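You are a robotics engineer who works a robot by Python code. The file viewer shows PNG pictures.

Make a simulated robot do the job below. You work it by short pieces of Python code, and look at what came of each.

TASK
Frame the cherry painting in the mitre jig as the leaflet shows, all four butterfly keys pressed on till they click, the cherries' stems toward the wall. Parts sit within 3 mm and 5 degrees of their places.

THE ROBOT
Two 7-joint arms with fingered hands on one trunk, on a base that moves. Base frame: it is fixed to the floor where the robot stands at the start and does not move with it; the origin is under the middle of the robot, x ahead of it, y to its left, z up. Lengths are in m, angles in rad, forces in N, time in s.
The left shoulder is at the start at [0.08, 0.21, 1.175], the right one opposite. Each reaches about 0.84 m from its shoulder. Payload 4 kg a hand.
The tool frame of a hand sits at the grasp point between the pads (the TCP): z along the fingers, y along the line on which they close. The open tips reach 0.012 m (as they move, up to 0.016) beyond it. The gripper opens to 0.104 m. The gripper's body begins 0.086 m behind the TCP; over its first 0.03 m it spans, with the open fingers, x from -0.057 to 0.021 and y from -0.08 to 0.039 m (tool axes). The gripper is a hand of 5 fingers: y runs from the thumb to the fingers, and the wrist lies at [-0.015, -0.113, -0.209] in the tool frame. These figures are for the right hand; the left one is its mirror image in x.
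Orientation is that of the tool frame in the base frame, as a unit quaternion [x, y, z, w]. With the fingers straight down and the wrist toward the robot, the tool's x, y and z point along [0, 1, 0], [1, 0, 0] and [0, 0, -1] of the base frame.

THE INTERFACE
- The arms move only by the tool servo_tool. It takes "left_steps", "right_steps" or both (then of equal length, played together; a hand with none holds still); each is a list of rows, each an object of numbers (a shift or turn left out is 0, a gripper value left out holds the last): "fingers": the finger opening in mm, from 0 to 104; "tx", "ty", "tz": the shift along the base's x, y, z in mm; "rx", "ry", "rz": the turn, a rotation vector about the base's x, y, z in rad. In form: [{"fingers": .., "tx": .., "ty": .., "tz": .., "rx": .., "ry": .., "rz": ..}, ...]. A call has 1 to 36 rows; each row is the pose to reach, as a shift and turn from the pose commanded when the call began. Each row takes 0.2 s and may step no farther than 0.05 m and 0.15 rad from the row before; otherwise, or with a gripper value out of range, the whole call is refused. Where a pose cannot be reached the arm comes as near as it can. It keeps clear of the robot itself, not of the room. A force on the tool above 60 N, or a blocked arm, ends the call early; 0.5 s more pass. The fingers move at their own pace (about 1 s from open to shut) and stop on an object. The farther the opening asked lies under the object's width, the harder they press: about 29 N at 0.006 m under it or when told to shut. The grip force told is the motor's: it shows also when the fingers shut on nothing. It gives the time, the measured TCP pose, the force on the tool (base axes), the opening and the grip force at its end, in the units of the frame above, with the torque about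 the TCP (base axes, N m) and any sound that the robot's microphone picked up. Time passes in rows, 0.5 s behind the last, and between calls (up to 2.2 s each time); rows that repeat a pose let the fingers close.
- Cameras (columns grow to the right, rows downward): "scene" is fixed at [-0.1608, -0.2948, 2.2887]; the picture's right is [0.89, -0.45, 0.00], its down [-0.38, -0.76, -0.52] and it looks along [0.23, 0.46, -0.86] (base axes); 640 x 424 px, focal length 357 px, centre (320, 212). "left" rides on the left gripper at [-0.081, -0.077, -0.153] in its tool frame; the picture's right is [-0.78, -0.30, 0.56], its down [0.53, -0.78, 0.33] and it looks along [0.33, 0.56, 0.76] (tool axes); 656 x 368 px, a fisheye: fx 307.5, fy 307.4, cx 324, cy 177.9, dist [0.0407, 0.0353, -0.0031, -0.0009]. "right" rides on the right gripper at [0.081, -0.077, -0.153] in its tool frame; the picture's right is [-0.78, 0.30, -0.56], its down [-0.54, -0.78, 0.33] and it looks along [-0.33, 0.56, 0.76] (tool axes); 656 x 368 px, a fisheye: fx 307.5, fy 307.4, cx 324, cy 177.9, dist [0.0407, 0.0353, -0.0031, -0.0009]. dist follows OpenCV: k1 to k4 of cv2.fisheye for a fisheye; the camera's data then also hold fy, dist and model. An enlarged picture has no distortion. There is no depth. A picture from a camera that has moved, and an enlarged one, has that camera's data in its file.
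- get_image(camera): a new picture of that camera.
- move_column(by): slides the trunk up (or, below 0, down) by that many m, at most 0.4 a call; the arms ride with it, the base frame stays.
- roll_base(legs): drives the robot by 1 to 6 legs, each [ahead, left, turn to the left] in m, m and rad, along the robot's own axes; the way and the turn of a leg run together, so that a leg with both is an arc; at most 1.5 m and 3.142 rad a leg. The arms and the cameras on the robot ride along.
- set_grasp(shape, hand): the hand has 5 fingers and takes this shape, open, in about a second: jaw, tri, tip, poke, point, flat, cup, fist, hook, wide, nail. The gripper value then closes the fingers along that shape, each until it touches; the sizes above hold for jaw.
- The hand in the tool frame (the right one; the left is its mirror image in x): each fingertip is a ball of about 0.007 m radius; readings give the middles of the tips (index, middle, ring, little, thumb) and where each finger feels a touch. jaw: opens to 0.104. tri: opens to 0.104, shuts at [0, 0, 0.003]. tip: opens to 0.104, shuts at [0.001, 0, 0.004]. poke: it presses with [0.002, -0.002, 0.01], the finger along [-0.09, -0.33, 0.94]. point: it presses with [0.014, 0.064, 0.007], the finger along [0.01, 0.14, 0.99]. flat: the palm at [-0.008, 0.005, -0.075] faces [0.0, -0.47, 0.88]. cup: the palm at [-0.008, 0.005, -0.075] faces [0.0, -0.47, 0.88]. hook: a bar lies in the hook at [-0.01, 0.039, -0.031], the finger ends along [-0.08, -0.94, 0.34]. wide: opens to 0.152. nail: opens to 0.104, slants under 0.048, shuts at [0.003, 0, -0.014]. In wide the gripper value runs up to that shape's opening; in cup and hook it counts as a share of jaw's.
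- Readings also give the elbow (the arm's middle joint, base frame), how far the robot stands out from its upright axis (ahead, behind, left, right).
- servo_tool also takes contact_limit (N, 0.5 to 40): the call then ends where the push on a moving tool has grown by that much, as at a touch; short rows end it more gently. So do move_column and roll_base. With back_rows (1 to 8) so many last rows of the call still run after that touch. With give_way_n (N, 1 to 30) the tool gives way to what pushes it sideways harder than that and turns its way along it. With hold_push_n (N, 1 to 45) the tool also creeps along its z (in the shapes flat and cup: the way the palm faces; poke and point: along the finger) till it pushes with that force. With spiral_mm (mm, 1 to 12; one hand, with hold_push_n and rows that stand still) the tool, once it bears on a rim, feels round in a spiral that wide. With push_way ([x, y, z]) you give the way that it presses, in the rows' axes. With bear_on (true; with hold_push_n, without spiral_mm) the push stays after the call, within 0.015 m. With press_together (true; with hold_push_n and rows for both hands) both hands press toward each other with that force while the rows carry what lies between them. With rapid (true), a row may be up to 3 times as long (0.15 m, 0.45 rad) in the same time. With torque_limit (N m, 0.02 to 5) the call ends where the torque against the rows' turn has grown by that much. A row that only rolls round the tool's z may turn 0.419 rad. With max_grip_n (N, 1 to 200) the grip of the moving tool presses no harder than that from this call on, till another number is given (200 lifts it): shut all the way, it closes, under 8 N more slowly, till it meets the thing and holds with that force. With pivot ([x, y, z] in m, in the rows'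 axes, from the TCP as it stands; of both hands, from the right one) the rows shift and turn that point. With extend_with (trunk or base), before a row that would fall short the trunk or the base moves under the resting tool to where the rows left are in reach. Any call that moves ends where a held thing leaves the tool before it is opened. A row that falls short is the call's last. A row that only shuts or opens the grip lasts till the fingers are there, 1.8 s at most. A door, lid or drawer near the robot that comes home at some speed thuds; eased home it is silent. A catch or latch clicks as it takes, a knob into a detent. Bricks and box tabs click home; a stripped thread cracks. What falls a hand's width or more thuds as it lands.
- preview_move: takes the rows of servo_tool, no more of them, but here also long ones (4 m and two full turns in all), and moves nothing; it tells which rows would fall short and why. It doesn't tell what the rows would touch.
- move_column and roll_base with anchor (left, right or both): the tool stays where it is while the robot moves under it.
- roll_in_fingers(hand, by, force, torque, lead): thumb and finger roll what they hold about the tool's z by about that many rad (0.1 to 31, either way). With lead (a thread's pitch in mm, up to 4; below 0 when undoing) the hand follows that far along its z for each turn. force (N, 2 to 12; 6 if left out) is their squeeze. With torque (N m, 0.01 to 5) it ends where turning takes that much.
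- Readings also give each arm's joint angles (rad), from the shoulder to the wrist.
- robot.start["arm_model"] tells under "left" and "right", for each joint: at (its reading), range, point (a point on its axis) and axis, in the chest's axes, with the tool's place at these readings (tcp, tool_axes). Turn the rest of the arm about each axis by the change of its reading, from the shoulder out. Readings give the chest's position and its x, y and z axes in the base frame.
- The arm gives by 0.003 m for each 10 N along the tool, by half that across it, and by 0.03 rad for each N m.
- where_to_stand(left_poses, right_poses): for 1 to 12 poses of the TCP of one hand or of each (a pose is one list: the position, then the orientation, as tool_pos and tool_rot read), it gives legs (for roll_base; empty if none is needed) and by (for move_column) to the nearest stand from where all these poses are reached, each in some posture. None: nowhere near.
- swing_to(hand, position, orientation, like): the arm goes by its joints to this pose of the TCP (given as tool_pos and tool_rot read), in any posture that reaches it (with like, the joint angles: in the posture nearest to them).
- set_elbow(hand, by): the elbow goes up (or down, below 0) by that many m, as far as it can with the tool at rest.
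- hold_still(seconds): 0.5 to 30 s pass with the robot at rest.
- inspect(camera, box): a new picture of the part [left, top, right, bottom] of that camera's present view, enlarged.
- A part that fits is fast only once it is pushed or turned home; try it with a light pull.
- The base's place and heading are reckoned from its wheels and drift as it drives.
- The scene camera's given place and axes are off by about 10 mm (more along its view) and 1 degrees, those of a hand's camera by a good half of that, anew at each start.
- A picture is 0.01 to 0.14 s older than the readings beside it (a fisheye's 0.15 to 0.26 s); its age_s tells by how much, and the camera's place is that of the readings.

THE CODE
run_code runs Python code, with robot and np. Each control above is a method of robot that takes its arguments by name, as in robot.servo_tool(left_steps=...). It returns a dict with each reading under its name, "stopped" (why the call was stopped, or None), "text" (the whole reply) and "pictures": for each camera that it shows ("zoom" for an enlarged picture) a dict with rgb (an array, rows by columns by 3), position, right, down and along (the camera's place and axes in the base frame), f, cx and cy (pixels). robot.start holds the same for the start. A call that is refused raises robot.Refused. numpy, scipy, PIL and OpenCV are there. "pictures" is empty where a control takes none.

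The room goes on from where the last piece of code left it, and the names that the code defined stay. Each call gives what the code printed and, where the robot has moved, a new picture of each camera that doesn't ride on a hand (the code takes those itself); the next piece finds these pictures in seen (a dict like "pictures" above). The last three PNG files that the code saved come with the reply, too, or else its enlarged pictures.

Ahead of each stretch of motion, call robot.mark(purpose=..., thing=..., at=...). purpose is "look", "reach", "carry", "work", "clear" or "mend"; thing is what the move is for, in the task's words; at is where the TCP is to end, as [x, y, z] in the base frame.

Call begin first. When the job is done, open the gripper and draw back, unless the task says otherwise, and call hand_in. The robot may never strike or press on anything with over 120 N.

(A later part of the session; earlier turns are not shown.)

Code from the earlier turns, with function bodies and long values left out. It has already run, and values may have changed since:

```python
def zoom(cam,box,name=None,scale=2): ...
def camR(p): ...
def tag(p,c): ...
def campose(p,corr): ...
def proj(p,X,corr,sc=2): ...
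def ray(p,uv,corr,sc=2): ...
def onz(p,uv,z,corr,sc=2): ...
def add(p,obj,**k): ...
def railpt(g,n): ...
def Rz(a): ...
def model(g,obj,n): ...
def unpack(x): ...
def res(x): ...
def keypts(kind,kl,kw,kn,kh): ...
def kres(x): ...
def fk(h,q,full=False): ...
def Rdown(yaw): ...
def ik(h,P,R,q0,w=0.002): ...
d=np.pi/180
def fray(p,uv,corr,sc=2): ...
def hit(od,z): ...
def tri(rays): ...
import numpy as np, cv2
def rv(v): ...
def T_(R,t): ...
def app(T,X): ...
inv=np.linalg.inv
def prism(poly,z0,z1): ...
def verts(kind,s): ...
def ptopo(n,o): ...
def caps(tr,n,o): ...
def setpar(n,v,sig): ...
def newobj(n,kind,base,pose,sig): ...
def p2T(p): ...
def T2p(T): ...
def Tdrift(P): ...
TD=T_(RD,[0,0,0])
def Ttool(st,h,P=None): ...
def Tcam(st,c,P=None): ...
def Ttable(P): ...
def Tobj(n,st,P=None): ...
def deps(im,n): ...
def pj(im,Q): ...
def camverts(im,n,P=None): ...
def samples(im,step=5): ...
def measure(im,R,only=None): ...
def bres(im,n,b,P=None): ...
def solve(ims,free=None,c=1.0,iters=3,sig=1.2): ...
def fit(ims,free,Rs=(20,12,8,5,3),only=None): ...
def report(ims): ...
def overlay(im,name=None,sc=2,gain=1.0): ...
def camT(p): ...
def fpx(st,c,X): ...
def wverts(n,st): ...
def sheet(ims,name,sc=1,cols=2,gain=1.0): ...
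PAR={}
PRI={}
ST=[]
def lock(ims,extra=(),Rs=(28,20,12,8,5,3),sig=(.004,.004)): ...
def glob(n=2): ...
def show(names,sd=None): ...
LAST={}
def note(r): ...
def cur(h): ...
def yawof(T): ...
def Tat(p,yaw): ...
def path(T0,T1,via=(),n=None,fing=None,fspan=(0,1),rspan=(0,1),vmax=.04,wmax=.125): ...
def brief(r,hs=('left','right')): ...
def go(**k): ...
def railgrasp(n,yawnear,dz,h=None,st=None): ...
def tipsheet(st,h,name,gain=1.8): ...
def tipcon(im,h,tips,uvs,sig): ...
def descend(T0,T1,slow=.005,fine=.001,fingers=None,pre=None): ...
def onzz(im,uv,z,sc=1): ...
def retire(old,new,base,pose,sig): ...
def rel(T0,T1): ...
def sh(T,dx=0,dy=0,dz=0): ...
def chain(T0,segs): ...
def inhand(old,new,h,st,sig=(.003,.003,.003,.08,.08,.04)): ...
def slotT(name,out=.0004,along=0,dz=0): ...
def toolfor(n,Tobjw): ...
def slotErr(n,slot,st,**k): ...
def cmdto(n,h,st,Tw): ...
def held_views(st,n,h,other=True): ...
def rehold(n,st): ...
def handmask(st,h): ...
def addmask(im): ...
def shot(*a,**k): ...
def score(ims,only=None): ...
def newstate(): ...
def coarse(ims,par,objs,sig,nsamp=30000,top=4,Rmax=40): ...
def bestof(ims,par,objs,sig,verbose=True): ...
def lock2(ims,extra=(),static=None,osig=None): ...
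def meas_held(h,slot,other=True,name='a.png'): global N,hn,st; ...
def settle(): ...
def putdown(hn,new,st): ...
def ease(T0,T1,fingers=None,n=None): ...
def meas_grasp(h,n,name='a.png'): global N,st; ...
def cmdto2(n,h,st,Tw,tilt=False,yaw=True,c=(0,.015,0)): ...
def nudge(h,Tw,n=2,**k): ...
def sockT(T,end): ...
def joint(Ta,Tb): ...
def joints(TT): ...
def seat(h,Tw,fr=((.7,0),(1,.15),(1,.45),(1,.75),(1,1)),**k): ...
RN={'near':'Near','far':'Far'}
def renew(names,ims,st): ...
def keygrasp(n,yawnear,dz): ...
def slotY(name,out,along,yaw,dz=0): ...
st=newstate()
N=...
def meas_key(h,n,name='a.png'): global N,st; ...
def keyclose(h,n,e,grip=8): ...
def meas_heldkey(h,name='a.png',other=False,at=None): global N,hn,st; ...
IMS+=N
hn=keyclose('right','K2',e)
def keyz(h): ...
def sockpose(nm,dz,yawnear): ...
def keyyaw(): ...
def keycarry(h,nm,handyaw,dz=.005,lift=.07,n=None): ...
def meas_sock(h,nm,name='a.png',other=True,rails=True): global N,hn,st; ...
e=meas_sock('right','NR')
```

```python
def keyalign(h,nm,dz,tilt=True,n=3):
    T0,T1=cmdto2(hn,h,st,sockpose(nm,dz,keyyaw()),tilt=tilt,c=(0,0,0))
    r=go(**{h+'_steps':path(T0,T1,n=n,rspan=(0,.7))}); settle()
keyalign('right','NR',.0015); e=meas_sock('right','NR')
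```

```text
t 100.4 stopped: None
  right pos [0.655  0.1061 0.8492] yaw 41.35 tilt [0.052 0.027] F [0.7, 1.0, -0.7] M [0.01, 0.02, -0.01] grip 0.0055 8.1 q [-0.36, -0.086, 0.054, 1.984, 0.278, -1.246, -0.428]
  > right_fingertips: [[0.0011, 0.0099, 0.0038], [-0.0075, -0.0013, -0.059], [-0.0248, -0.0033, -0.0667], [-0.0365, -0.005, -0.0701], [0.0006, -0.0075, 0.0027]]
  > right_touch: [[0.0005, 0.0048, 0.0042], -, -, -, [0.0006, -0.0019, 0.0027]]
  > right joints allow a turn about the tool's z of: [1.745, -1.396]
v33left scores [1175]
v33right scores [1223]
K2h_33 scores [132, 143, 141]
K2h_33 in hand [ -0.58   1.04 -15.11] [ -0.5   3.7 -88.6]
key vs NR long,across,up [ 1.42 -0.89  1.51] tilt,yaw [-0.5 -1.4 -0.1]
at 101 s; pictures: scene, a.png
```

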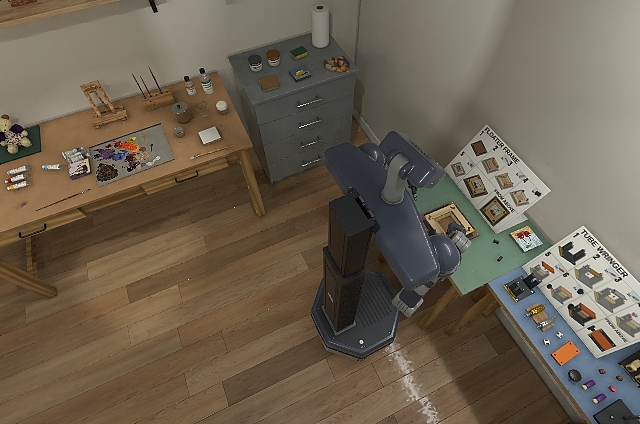

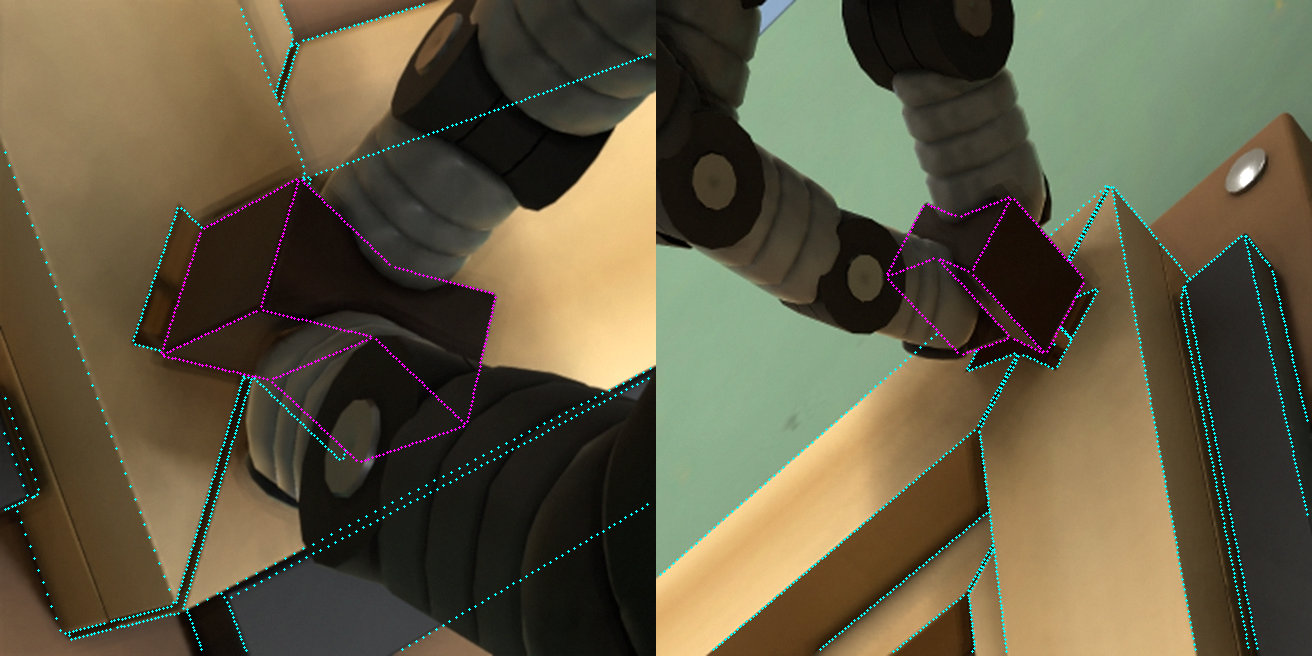

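```python
def keymove(h,nm,dl,da,dz,fr=((1,.3),(1,.65),(1,1)),**k):
    R=sockpose(nm,0,keyyaw())[:3,:3]; dp=R@np.array([dl,da,0.])
    r=go(**{h+'_steps':[dict(tx=float(dp[0]*a),ty=float(dp[1]*a),tz=float(dz*b)) for a,b in fr]},**k); settle(); print('mean F',LAST[h+'_mean force']); return r
keymove('right','NR',-.9,.55,-2.4); e=meas_sock('right','NR')
```

```text
t 101.7 stopped: None
  right pos [0.6559 0.1068 0.8477] yaw 41.35 tilt [0.052 0.027] F [0.7, -0.2, 0.0] M [-0.01, 0.01, 0.01] grip 0.0055 8.1 q [-0.361, -0.087, 0.054, 1.977, 0.276, -1.237, -0.428]
  > right_fingertips: [[0.0011, 0.0099, 0.0038], [-0.0075, -0.0013, -0.059], [-0.0248, -0.0033, -0.0667], [-0.0365, -0.005, -0.0701], [0.0006, -0.0075, 0.0027]]
  > right_touch: [[0.0006, 0.0041, 0.0044], -, -, -, [0.0008, -0.0036, 0.0038]]
  > right joints allow a turn about the tool's z of: [1.745, -1.396]
mean F [-0.12, -0.07, -0.11]
v34left scores [1153]
v34right scores [1188]
K2h_34 scores [130, 130]
K2h_34 in hand [ -0.65   1.42 -15.2 ] [ -0.4   2.9 -88.4]
key vs NR long,across,up [ 0.94 -0.24 -0.73] tilt,yaw [ 0.3 -1.3  0. ]
at 102 s; pictures: scene, a.png
```

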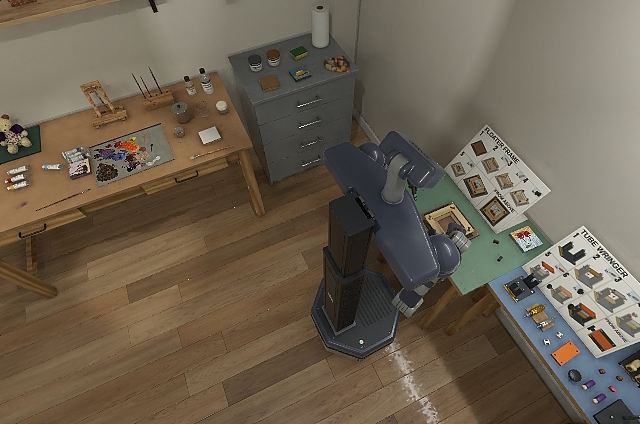

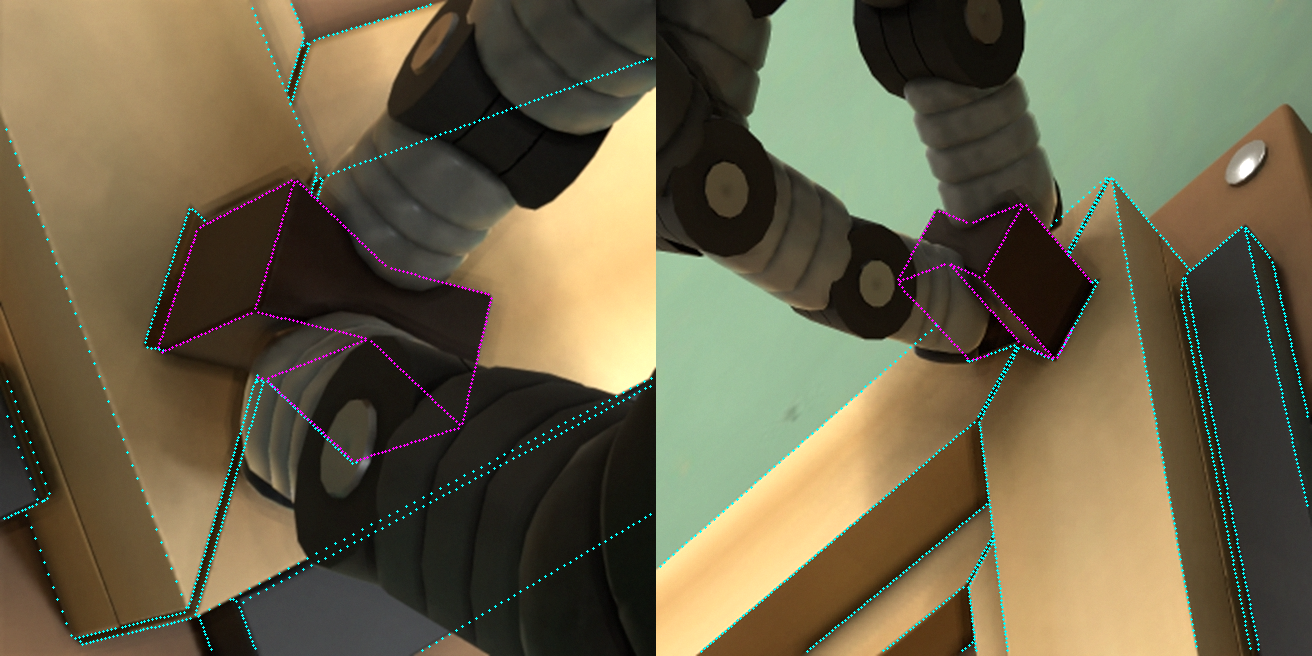

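```python
keymove('right','NR',-.6,.15,-3.8,fr=((1,.15),(1,.35),(1,.6),(1,.8),(1,1)),contact_limit=4); e=meas_sock('right','NR')
```

```text
t 103.6 stopped: None
  right pos [0.6555 0.1063 0.8435] yaw 41.35 tilt [0.052 0.027] F [0.2, 0.0, -0.2] M [-0.01, -0.03, -0.01] grip 0.0056 8.1 q [-0.36, -0.094, 0.054, 1.97, 0.279, -1.225, -0.433]
  > right_fingertips: [[0.0005, 0.0091, 0.0043], [-0.0075, -0.0013, -0.059], [-0.0248, -0.0033, -0.0667], [-0.0365, -0.005, -0.0701], [0.0005, -0.0083, 0.0029]]
  > right_touch: [[0.0006, 0.0051, 0.0033], -, -, -, [0.0011, -0.0033, 0.0025]]
  > right joints allow a turn about the tool's z of: [1.745, -3.665]
mean F [0.71, 0.93, 0.31]
v35left scores [1111]
v35right scores [1118]
K2h_35 scores [110, 107, 102]
K2h_35 in hand [ -0.11   1.61 -15.26] [  0.6   1.4 -88.6]
key vs NR long,across,up [ 0.6   0.   -3.67] tilt,yaw [ 1.7 -0.5 -0.1]
at 104 s; pictures: scene, a.png
```

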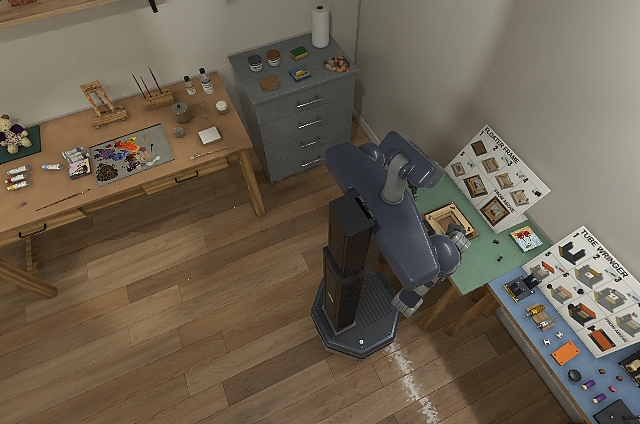

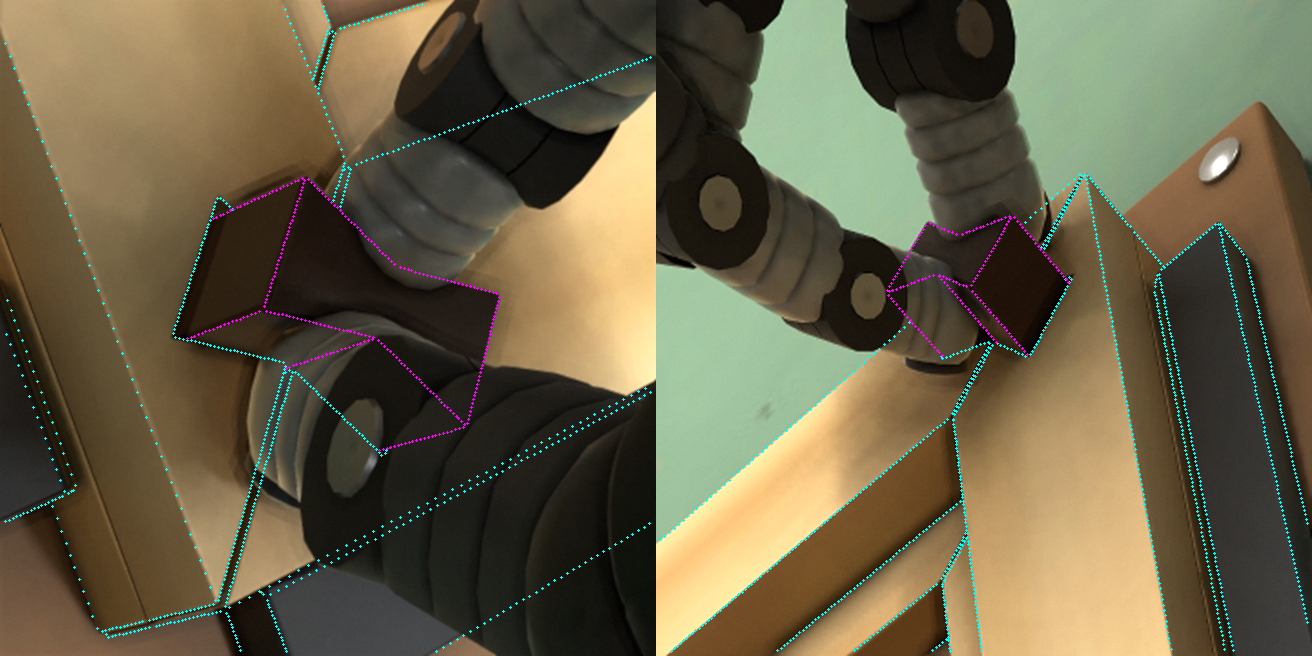

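```python
robot.mark(purpose='work',thing='butterfly key: press till it clicks',at=list(map(float,Ttool(st,'right')[:3,3]+[0,0,.005])))
r=go(right_steps=[dict(fingers=15.)]); r=go(right_steps=[dict(tz=5.),dict(tz=11.),dict(tz=14.)]); settle()
KN={}
def meas_in(h,nm,name='a.png',other=True,z0=-.008,rails=False):
    global st,hn,N
    st=newstate(); k='K'+nm+'_%d'%st; p=T2p(inv(Tobj('J',st))@sockpose(nm,z0,0)); retire(KN.get(nm,hn),k,'jig',p,(.0006,.0006,.004,.04,.04,.04)); KN[nm]=k
    o='left' if h=='right' else 'right'
    N=[shot(st,h,k,minw=90),shot(st,h,k,minw=200),shot(st,h,'J')]
    if other: N+=[shot(st,o,k,minw=50),shot(st,o,'J')]
    N=[i for i in N if i]; lock2(N,[k],osig=[.0004,.0004,.003]+[.02]*3)
    if rails:
        ex=renew(list(RN),N,st); lock(N,ex+[k],Rs=(5,3,2.5,2),sig=(.002,.004)); joints({s_:Tobj(n,st) for s_,n in RN.items()})
    e=T2p(inv(sockpose(nm,0,0))@Tobj(k,st)); print('key vs',nm,'long,across,up',(e[:3]*1000).round(2),'tilt,yaw',(e[3:]/d).round(1),'stands proud %.2f'%((e[2]+PAR['sh_key'][3])*1000))
    sheet([N[0]]+N[3:4],name,sc=2 if len(N)<4 else 1,cols=2 if len(N)>3 else 1,gain=1.6); return e
e=meas_in('right','NR')
```

```text
t 105.3 stopped: None
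  right pos [0.6551 0.1059 0.8433] yaw 41.35 tilt [0.052 0.027] F [0.5, 0.3, 0.4] M [0.01, -0.01, -0.01] grip 0.0131 0.0 q [-0.36, -0.094, 0.054, 1.97, 0.279, -1.227, -0.433]
  > left_mean force: [-0.09, 0.12, -0.1]
  > right_mean force: [0.54, 0.26, 0.39]
  > right_fingertips: [[0.0012, 0.0132, 0.0042], [-0.0075, -0.0013, -0.059], [-0.0248, -0.0033, -0.0667], [-0.0365, -0.005, -0.0701], [0.0005, -0.0128, 0.002]]
  > right_touch: [-, -, -, -, [0.005, -0.016, 0.0118]]
  > right joints allow a turn about the tool's z of: [1.745, -3.665]
t 106.4 stopped: None
  right pos [0.6557 0.108  0.8575] yaw 41.35 tilt [0.052 0.027] F [-1.2, 0.0, -0.6] M [0.0, -0.02, 0.02] grip 0.0156 0.0 q [-0.358, -0.07, 0.054, 2.0, 0.274, -1.278, -0.417]
  > right_fingertips: [[0.0006, 0.0153, 0.0046], [-0.0086, -0.0043, -0.0489], [-0.0238, -0.0076, -0.0568], [-0.0368, -0.0078, -0.0627], [0.0014, -0.0156, 0.0035]]
  > right joints allow a turn about the tool's z of: [1.745, -3.665]
v36left scores [1122]
v36right scores [1241]
KNR_36 scores [164]
key vs NR long,across,up [ 0.04  0.2  -9.44] tilt,yaw [ 0.7 -0.2  0.4] stands proud 6.21
at 107 s; pictures: scene, a.png
```

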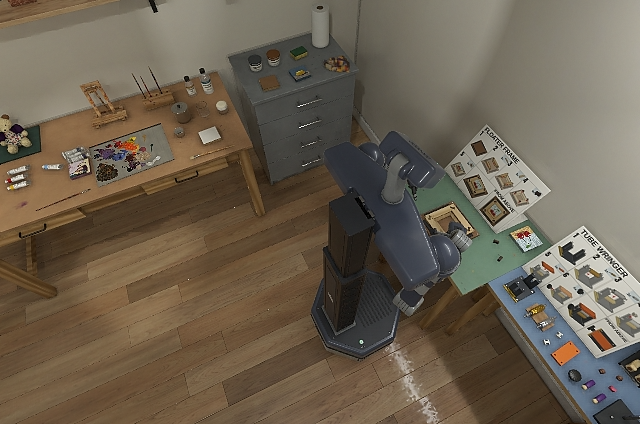

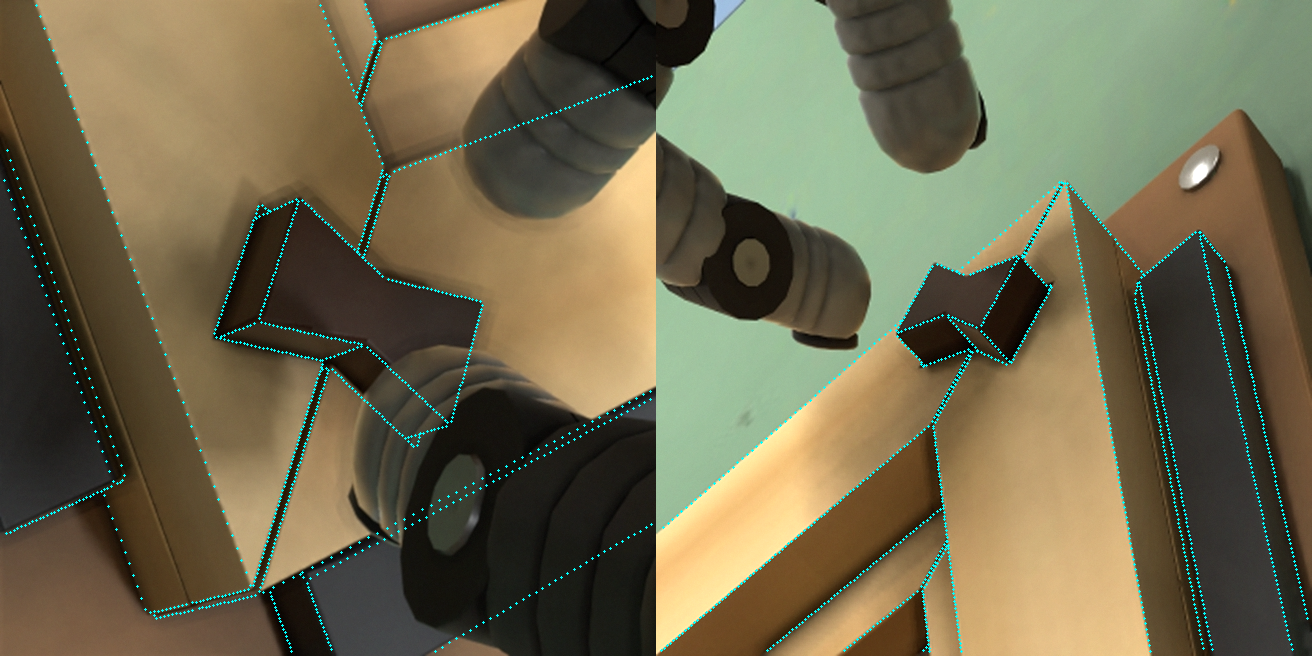

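```python
def press(h,nm,limit=18,extra=.009,pre=()):
    T0=Ttool(st,h); top=app(Tobj(KN[nm],st),np.array([0,0,PAR['sh_key'][3]]))
    ball=app(T0,np.array([0.0003,-.0068,.0035])); dp=(top+[0,0,.0072]-ball)*1000; print('to contact',dp)
    rows=[dict(tx=float(dp[0]*.6),ty=float(dp[1]*.6),tz=float(min(0,dp[2]+3)*.3),fingers=0.),dict(tx=float(dp[0]),ty=float(dp[1]),tz=float(min(0,dp[2]+3)*.7))]
    z=dp[2]+2
    while z>dp[2]-extra*1000: rows.append(dict(tx=float(dp[0]),ty=float(dp[1]),tz=float(z))); z-=1.2
    return go(**{h+'_steps':rows},contact_limit=limit,max_grip_n=200)
r=press('right','NR'); print(r['text'][-600:])
```

```text
to contact [ 3.721   5.7364 -7.9079]
t 109.8 stopped: None
  right pos [0.6584 0.1136 0.8451] yaw 41.21 tilt [0.058 0.031] F [0.2, 0.8, 5.8] M [0.03, 0.03, 0.02] grip 0.0 29.4 q [-0.367, -0.073, 0.042, 1.953, 0.269, -1.22, -0.415]
  > right_fingertips: [[0.0043, -0.0054, 0.0009], [-0.0089, -0.0032, -0.0495], [-0.0247, -0.0069, -0.0565], [-0.036, -0.008, -0.0633], [-0.007, 0.0032, 0.0007]]
  > right_touch: [[0.0028, -0.0019, 0.0041], -, -, -, -]
  > right joints allow a turn about the tool's z of: [1.92, -3.665]
  > heard: snap
 -0.0032, -0.0495], [-0.0247, -0.0069, -0.0565], [-0.036, -0.008, -0.0633], [-0.007, 0.0032, 0.0007]]
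right_touch: [[0.0028, -0.0019, 0.0041], -, -, -, -]
right_joint angles: [-0.367, -0.073, 0.042, 1.953, 0.269, -1.22, -0.415]
right_elbow: [0.3044, -0.0648, 0.9379]
right joints allow a turn about the tool's z of: [1.92, -3.665]
trunk travel left (down, up): [-0.609, 0.231]
robot x, y, heading: [0.2694, 0.1588, -0.011]
stands out: [0.447, 0.27, 0.416, 0.293]
chest position: [0.2675, 0.1586, 1.2339]
chest axes: [[1.0, -0.0089, -0.0011], [0.0089, 1.0, -0.0007], [0.0012, 0.0007, 1.0]]
heard: snap
at 110 s; pictures: scene
```

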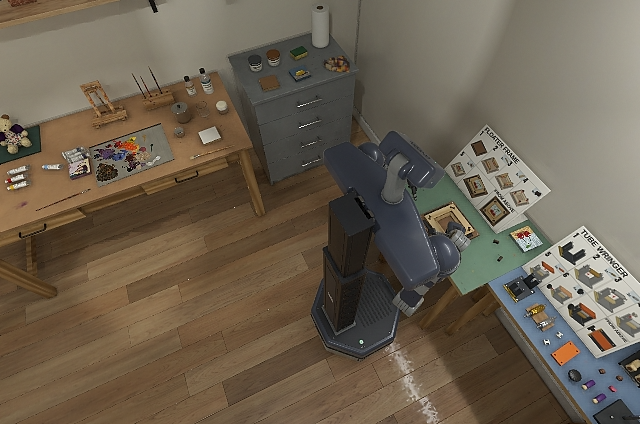

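```python
settle(); e=meas_in('right','NR',z0=-.0105,rails=True)
for s_ in RN: slotErr(RN[s_],s_,st,out=0)
```

```text
v37left scores [851]
v37right scores [783, 757, 757, 720]
KNR_37 scores [73, 16, 74, 0]
NR shear -0.34 gap 0.46; FR shear 0.44 gap 0.23; FL shear -0.43 gap -0.22; NL shear -0.25 gap 0.47; 
key vs NR long,across,up [ -0.5   -0.68 -15.63] tilt,yaw [-0.3 -0.6  0.1] stands proud 0.02
Near_37 vs near along,inward,up mm [-0.43 -0.4  -0.01] tilt,yaw deg [0.   0.   0.38]
Far_37 vs far along,inward,up mm [ 0.49  0.41 -0.01] tilt,yaw deg [-0.   -0.    0.32]
Left_37 vs left along,inward,up mm [ 0.28 -0.61 -0.01] tilt,yaw deg [-0.    0.   -0.08]
Right_37 vs right along,inward,up mm [ 0.1  -0.05 -0.01] tilt,yaw deg [-0.    0.   -0.03]
at 110 s; pictures: scene, a.png
```

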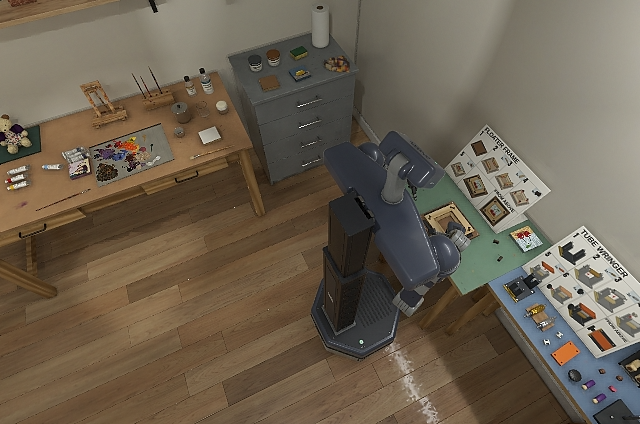

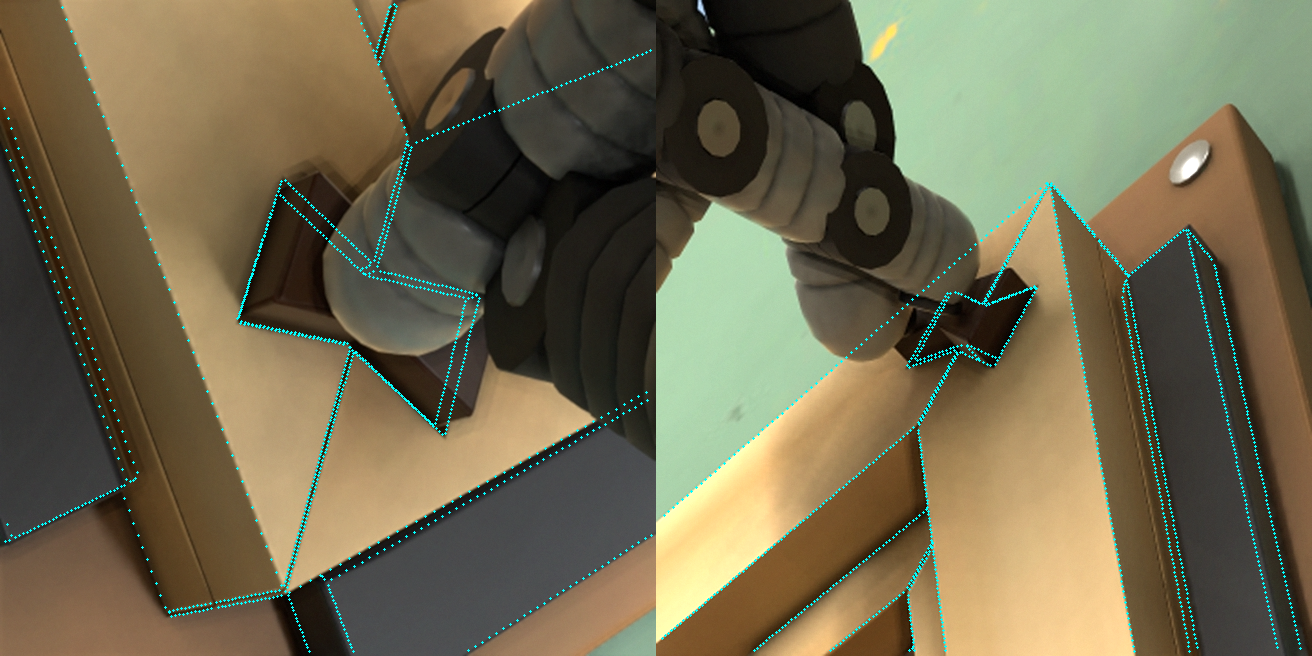

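```python
T0=Ttool(st,'right'); T1=keygrasp('K1',40*d,.055)
robot.mark(purpose='reach',thing='butterfly key',at=list(map(float,keygrasp('K1',40*d,.0155)[:3,3])))
rows=[dict(tz=6.)]+path(sh(T0,dz=0),T1,via=[T0[:3,3]+[0,0,.07],T1[:3,3]+[-.05,0,.03]],n=10)[1:]; rows[1]['fingers']=22.
r=go(right_steps=rows); settle()
st=newstate(); k='KNR_%d'%st; retire(KN['NR'],k,'jig',T2p(inv(Tobj('J',st))@sockpose('NR',-.0105,0)),(.0006,.0006,.003,.02,.02,.04)); KN['NR']=k
N=[shot(st,'left',k,minw=50),shot(st,'left','J'),shot(st,'left',RN['near']),shot(st,'right','K1',minw=90),shot(st,'right','J'),shot(st,'right',box=[100,60,420,368])]
N=[i for i in N if i]; ex=renew(list(RN),N,st); lock2(N,[],static=['J','K1','K3','P'])
for n_ in ex+[k]: bestof(N,n_,[n_],np.minimum(PRI[n_][1],[.0006,.0006,.001,.01,.01,.008]))
lock(N,ex+[k],Rs=(3,2.5,2),sig=(.002,.004)); report(N); joints({s_:Tobj(n,st) for s_,n in RN.items()})
for s_ in RN: slotErr(RN[s_],s_,st,out=0)
e=T2p(inv(sockpose('NR',0,0))@Tobj(k,st)); print('key',(e[:3]*1000).round(2),(e[3:]/d).round(1),'proud %.2f'%((e[2]+PAR['sh_key'][3])*1000)); sheet(N,'a.png',cols=3,gain=1.4)
```

```text
t 112.7 stopped: None
  right pos [ 0.8663 -0.0013  0.8516] yaw 39.18 tilt [-0.005  0.003] F [-0.4, 0.4, 0.3] M [0.03, 0.04, 0.02] grip 0.0229 0.1 q [-0.075, 0.62, 0.239, 1.187, 0.339, -1.358, -0.843]
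  > right_fingertips: [[0.0005, 0.0186, 0.0043], [-0.0082, -0.0036, -0.0466], [-0.0245, -0.0066, -0.0548], [-0.0357, -0.0081, -0.0615], [-0.0001, -0.0186, 0.0027]]
  > right joints allow a turn about the tool's z of: [2.618, -1.222]
v38left scores [519]
v38right scores [738]
Near_38 scores [566]
Far_38 scores [243]
Left_38 scores [423]
Right_38 scores [996]
KNR_38 scores [108]
38 left 2447  KNR_38:73/96(0.33) Right_38:230/257(0.15) Near_38:225/253(0.17) J:186/368(0.75)
38 left 969  KNR_38:30/36(0.20) Left_38:99/231(0.14) Far_38:106/248(0.22) Right_38:250/279(0.14) Near_38:202/221(0.09) J:213/544(0.27) P:44/81(0.14) K1:31/41(0.35) K3:41/50(0.34)
38 left 1562  KNR_38:48/58(0.17) Left_38:139/144(0.07) Far_38:5/33(1.30) Right_38:300/323(0.15) Near_38:342/358(0.09) J:290/408(0.23)
38 right 2082  K1:128/251(0.52)
38 right 499  Left_38:277/303(0.27) Far_38:284/365(0.36) Right_38:335/352(0.10) J:490/507(0.21)
38 right 492  Far_38:99/130(0.38) Right_38:119/132(0.08) J:208/214(0.17) P:9/114(0.34) K1:39/53(0.19) K3:57/76(0.35)
NR shear -0.09 gap 0.31; FR shear 0.50 gap 0.54; FL shear -0.44 gap 0.23; NL shear 0.13 gap 0.68; 
Near_38 vs near along,inward,up mm [-0.11  0.4  -0.01] tilt,yaw deg [0.   0.   0.05]
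Far_38 vs far along,inward,up mm [ 0.12 -0.62 -0.01] tilt,yaw deg [-0.   -0.    0.03]
Left_38 vs left along,inward,up mm [-0.76 -0.64 -0.01] tilt,yaw deg [-0.    0.   -0.05]
Right_38 vs right along,inward,up mm [ 0.56 -0.39 -0.01] tilt,yaw deg [-0.    0.   -0.21]
key [ -0.52   0.2  -10.41] [-0.4 -0.2 -2.4] proud 5.24
at 113 s; pictures: scene, a.png
```

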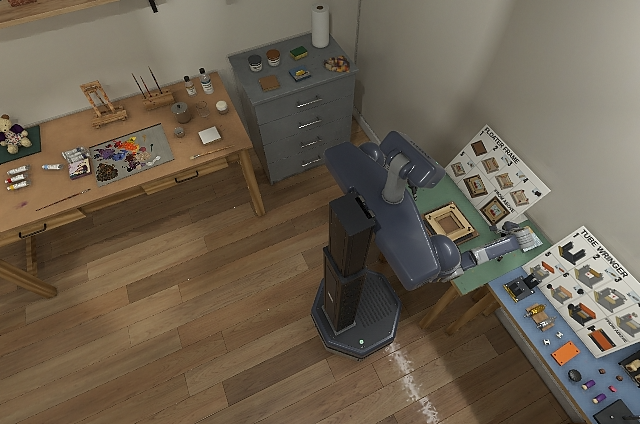

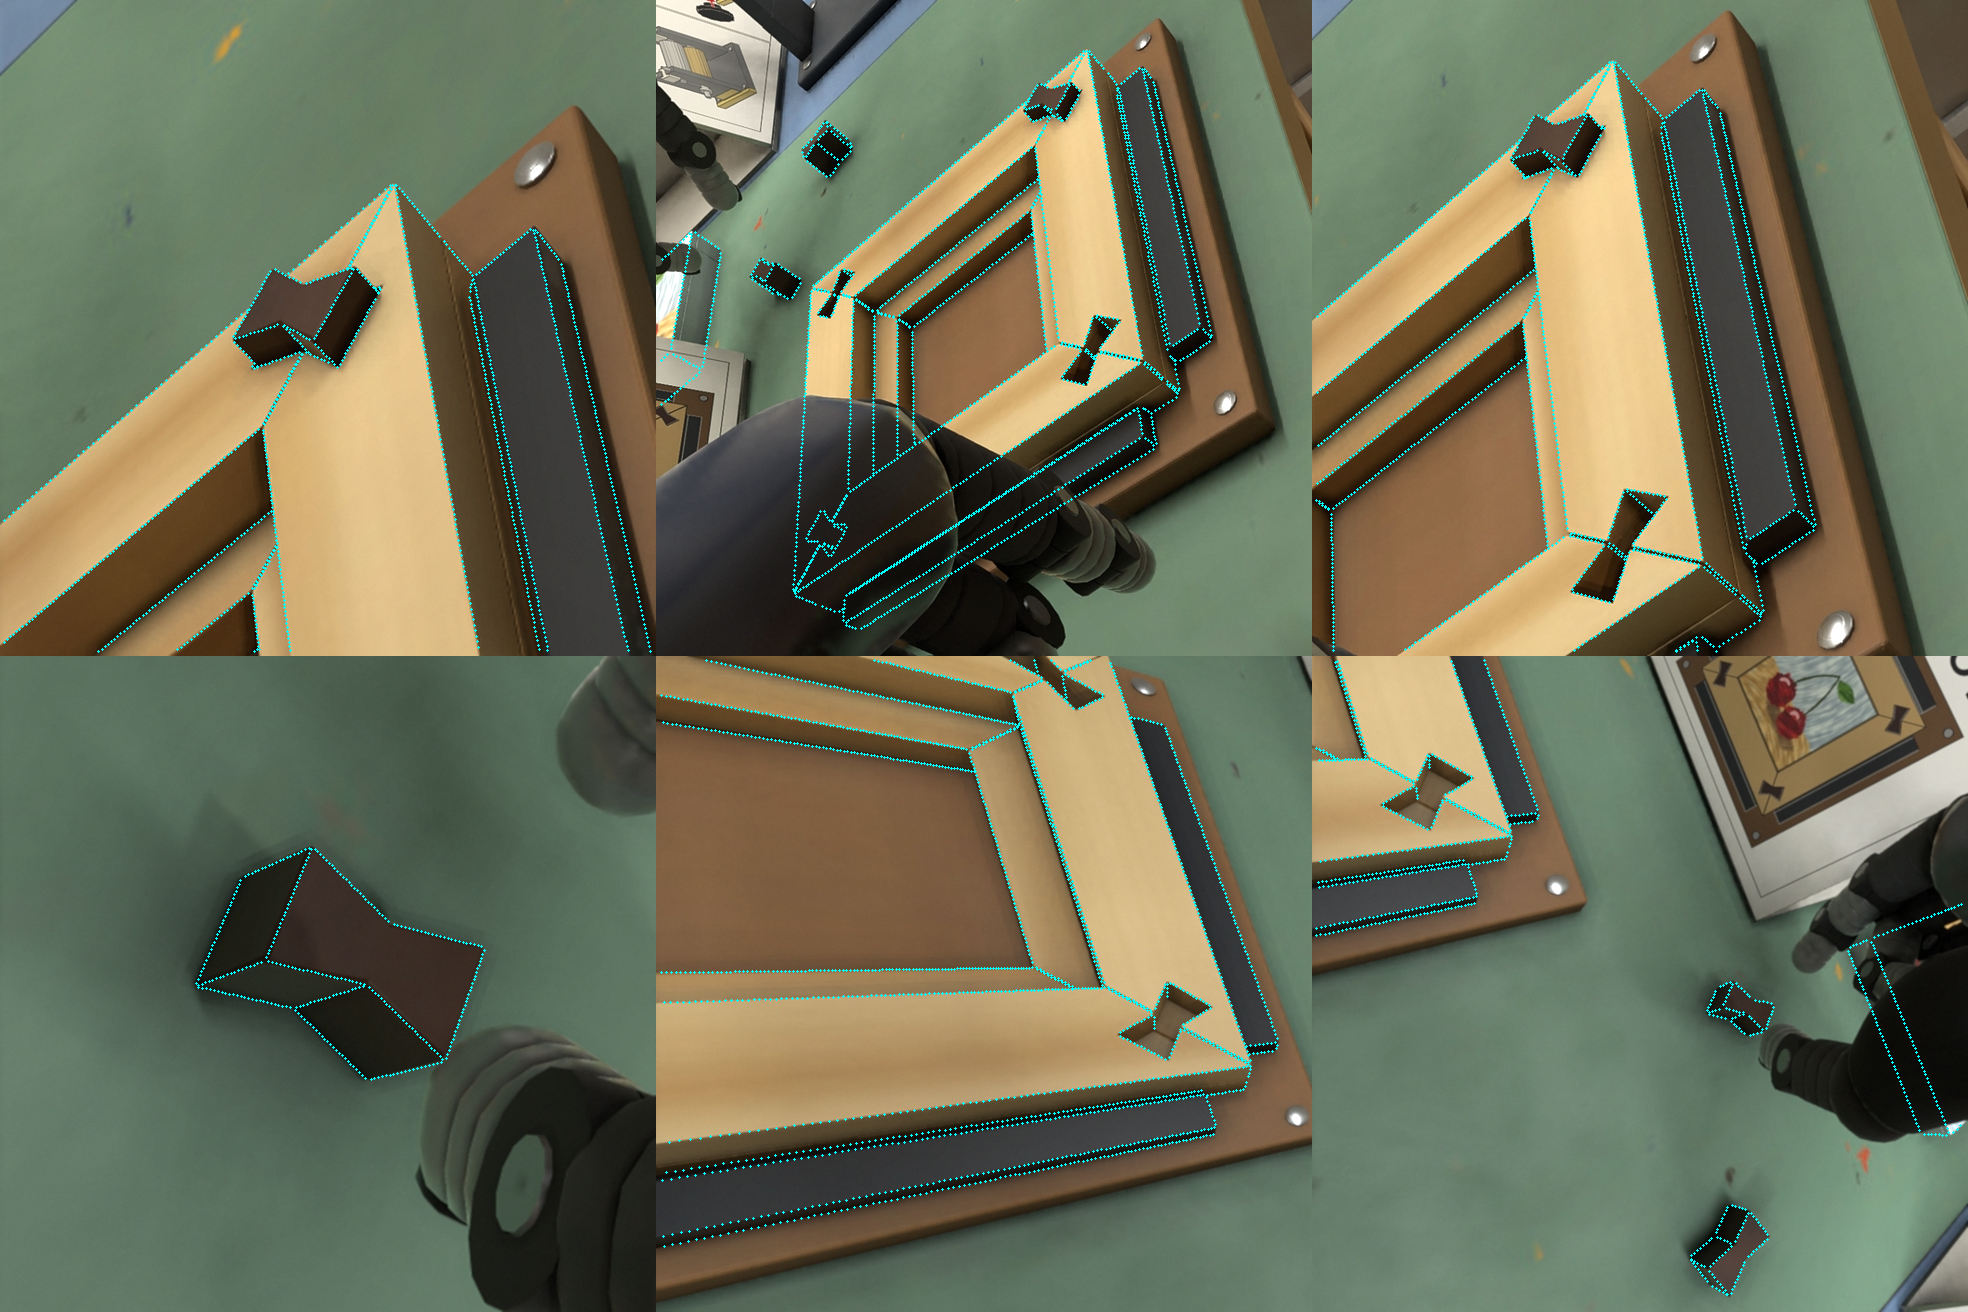

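```python
IMS+=N
T1=keygrasp('K1',40*d,.0157)
r=go(right_steps=ease(Ttool(st,'right'),T1),contact_limit=4); settle(); e=meas_key('right','K1')
```

```text
t 115.0 stopped: None
  right pos [ 0.866  -0.0001  0.8157] yaw 39.18 tilt [0.006 0.004] F [-0.5, -0.3, 1.1] M [-0.01, 0.0, -0.02] grip 0.0229 0.1 q [-0.079, 0.578, 0.243, 1.121, 0.363, -1.248, -0.89]
  > right_fingertips: [[0.0005, 0.0186, 0.0043], [-0.0082, -0.0036, -0.0466], [-0.0245, -0.0066, -0.0548], [-0.0357, -0.0081, -0.0615], [-0.0001, -0.0186, 0.0027]]
  > right joints allow a turn about the tool's z of: [2.443, -1.047]
v39right scores [818]
39 right 2134  K1:165/305(0.64)
39 right 322  Left_38:10/11(0.22) Far_38:156/196(0.46) Right_38:261/280(0.15) J:382/410(0.10) K1:24/42(0.33) K3:46/60(0.29)
39 right 898  K1:83/124(0.34)
tool in K1 [-0.2  0.5 15.1] [ 0.4 -0.1 89.9]
at 116 s; pictures: scene, a.png
```

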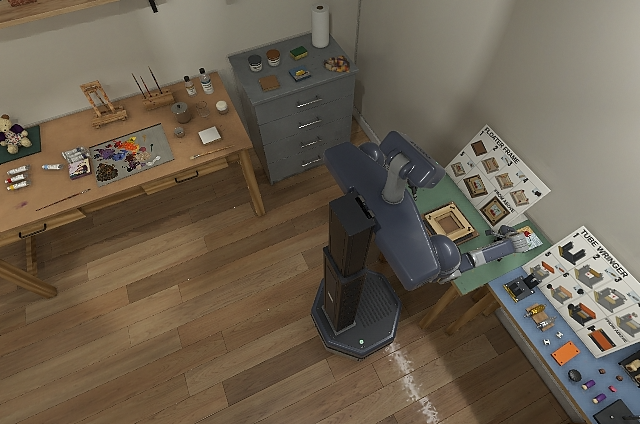

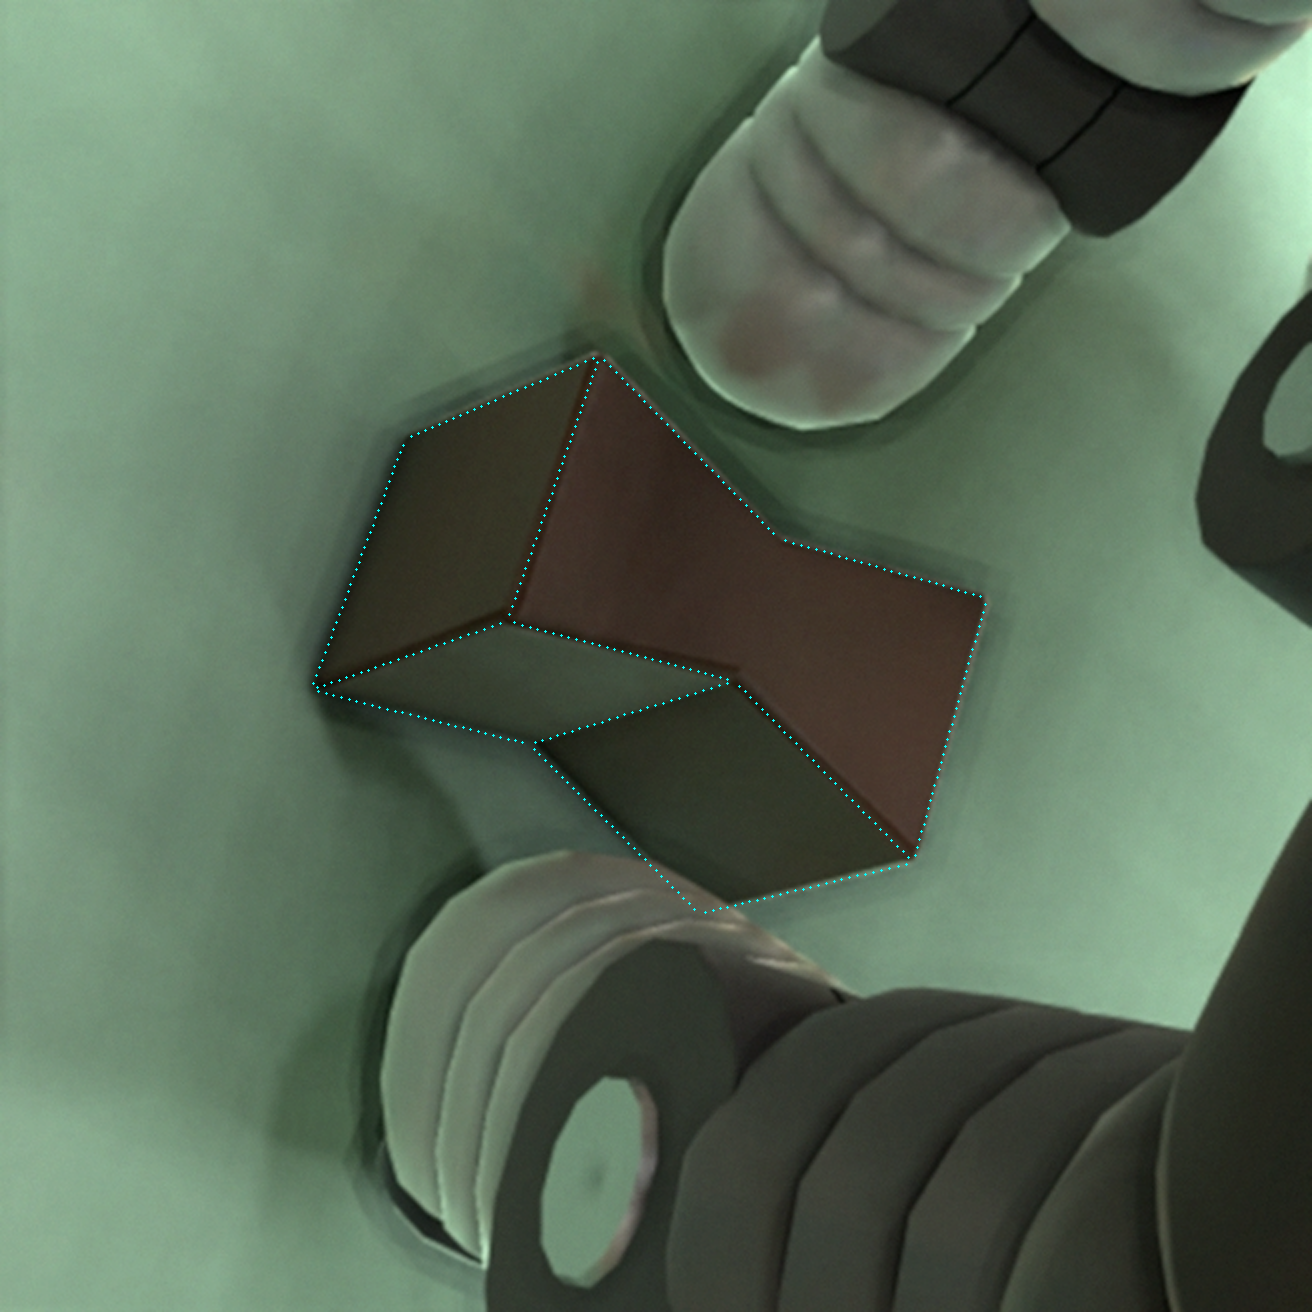

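```python
IMS+=N
hn=keyclose('right','K1',e); meas_heldkey('right'); keyz('right')
PAR[hn][5]=-88.3*d if abs(PAR[hn][5]+88.3*d)<4*d else PAR[hn][5]
keycarry('right','FL',43*d,dz=.004); e=meas_sock('right','FL',other=False); report(N)
```

```text
shift [0. 0. 0.]
t 117.6 stopped: None
  right pos [ 0.866  -0.0001  0.816 ] yaw 39.18 tilt [0.006 0.004] F [0.8, 0.5, 0.0] M [-0.01, 0.03, -0.02] grip 0.0041 8.2 q [-0.079, 0.578, 0.243, 1.121, 0.363, -1.248, -0.888]
  > left_mean force: [0.01, 0.05, 0.13]
  > right_mean force: [0.01, -0.04, -0.03]
  > right_fingertips: [[0.0012, 0.0078, 0.0043], [-0.0088, -0.0029, -0.0511], [-0.0249, -0.0071, -0.0599], [-0.0356, -0.0084, -0.066], [-0.0002, -0.0091, 0.0027]]
  > right_touch: [[0.0012, 0.0043, 0.0036], -, -, -, [0.001, -0.004, 0.0022]]
  > right joints allow a turn about the tool's z of: [2.443, -1.047]
v40right scores [659]
K1h_40 scores [93, 86, 91, 81]
40 right 2259  K1h_40:79/326(0.34)
40 right 954  K1h_40:42/136(0.19)
40 right 322  K1h_40:11/42(0.35) Left_38:10/11(0.14) Far_38:156/196(0.44) Right_38:259/280(0.15) J:379/410(0.11) K3:46/60(0.21)
K1h_40 in hand [ -1.61   0.81 -14.92] [  1.4   3.3 -86.8]
K1h_40 in hand [ -1.56   0.76 -15.  ] [  1.4   3.3 -86.7]
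10 [0.7906 0.2332 0.8519] 41.00587567426381 every row is in reach
right fingertips at the last pose, as 
t 120.6 stopped: None
  right pos [0.792  0.2334 0.8522] yaw 41.23 tilt [0.007 0.001] F [0.4, 1.1, -0.6] M [-0.04, -0.03, 0.01] grip 0.0041 7.6 q [-0.557, 0.525, 0.077, 1.309, 0.119, -1.196, -0.258]
  > right_fingertips: [[0.0012, 0.0078, 0.0043], [-0.0088, -0.0022, -0.0586], [-0.0256, -0.0055, -0.0655], [-0.0368, -0.0048, -0.0714], [-0.0002, -0.0091, 0.0027]]
  > right_touch: [[0.0013, 0.0037, 0.0041], -, -, -, [0.0012, -0.0045, 0.003]]
  > right joints allow a turn about the tool's z of: [2.094, -1.571]
v41right scores [1099]
K1h_41 scores [77, 73, 71, 76]
K1h_41 in hand [ -1.61   0.65 -14.54] [ -0.8   1.8 -86.7]
key vs FL long,across,up [1.26 1.5  5.07] tilt,yaw [-1.4 -1.   1.6]
41 right 2131  K1h_41:74/307(0.39) Left_38:113/178(0.46) Far_38:5/153(1.44) J:21/95(1.20)
41 right 899  K1h_41:32/125(0.17) Left_38:239/257(0.38) Far_38:106/298(1.01) J:102/205(0.44)
41 right 349  K1h_41:9/44(0.35) Left_38:250/272(0.25) Far_38:185/257(0.37) Right_38:252/315(0.33) Near_38:249/316(0.60) J:326/386(0.32)
at 121 s; pictures: scene, a.png
```

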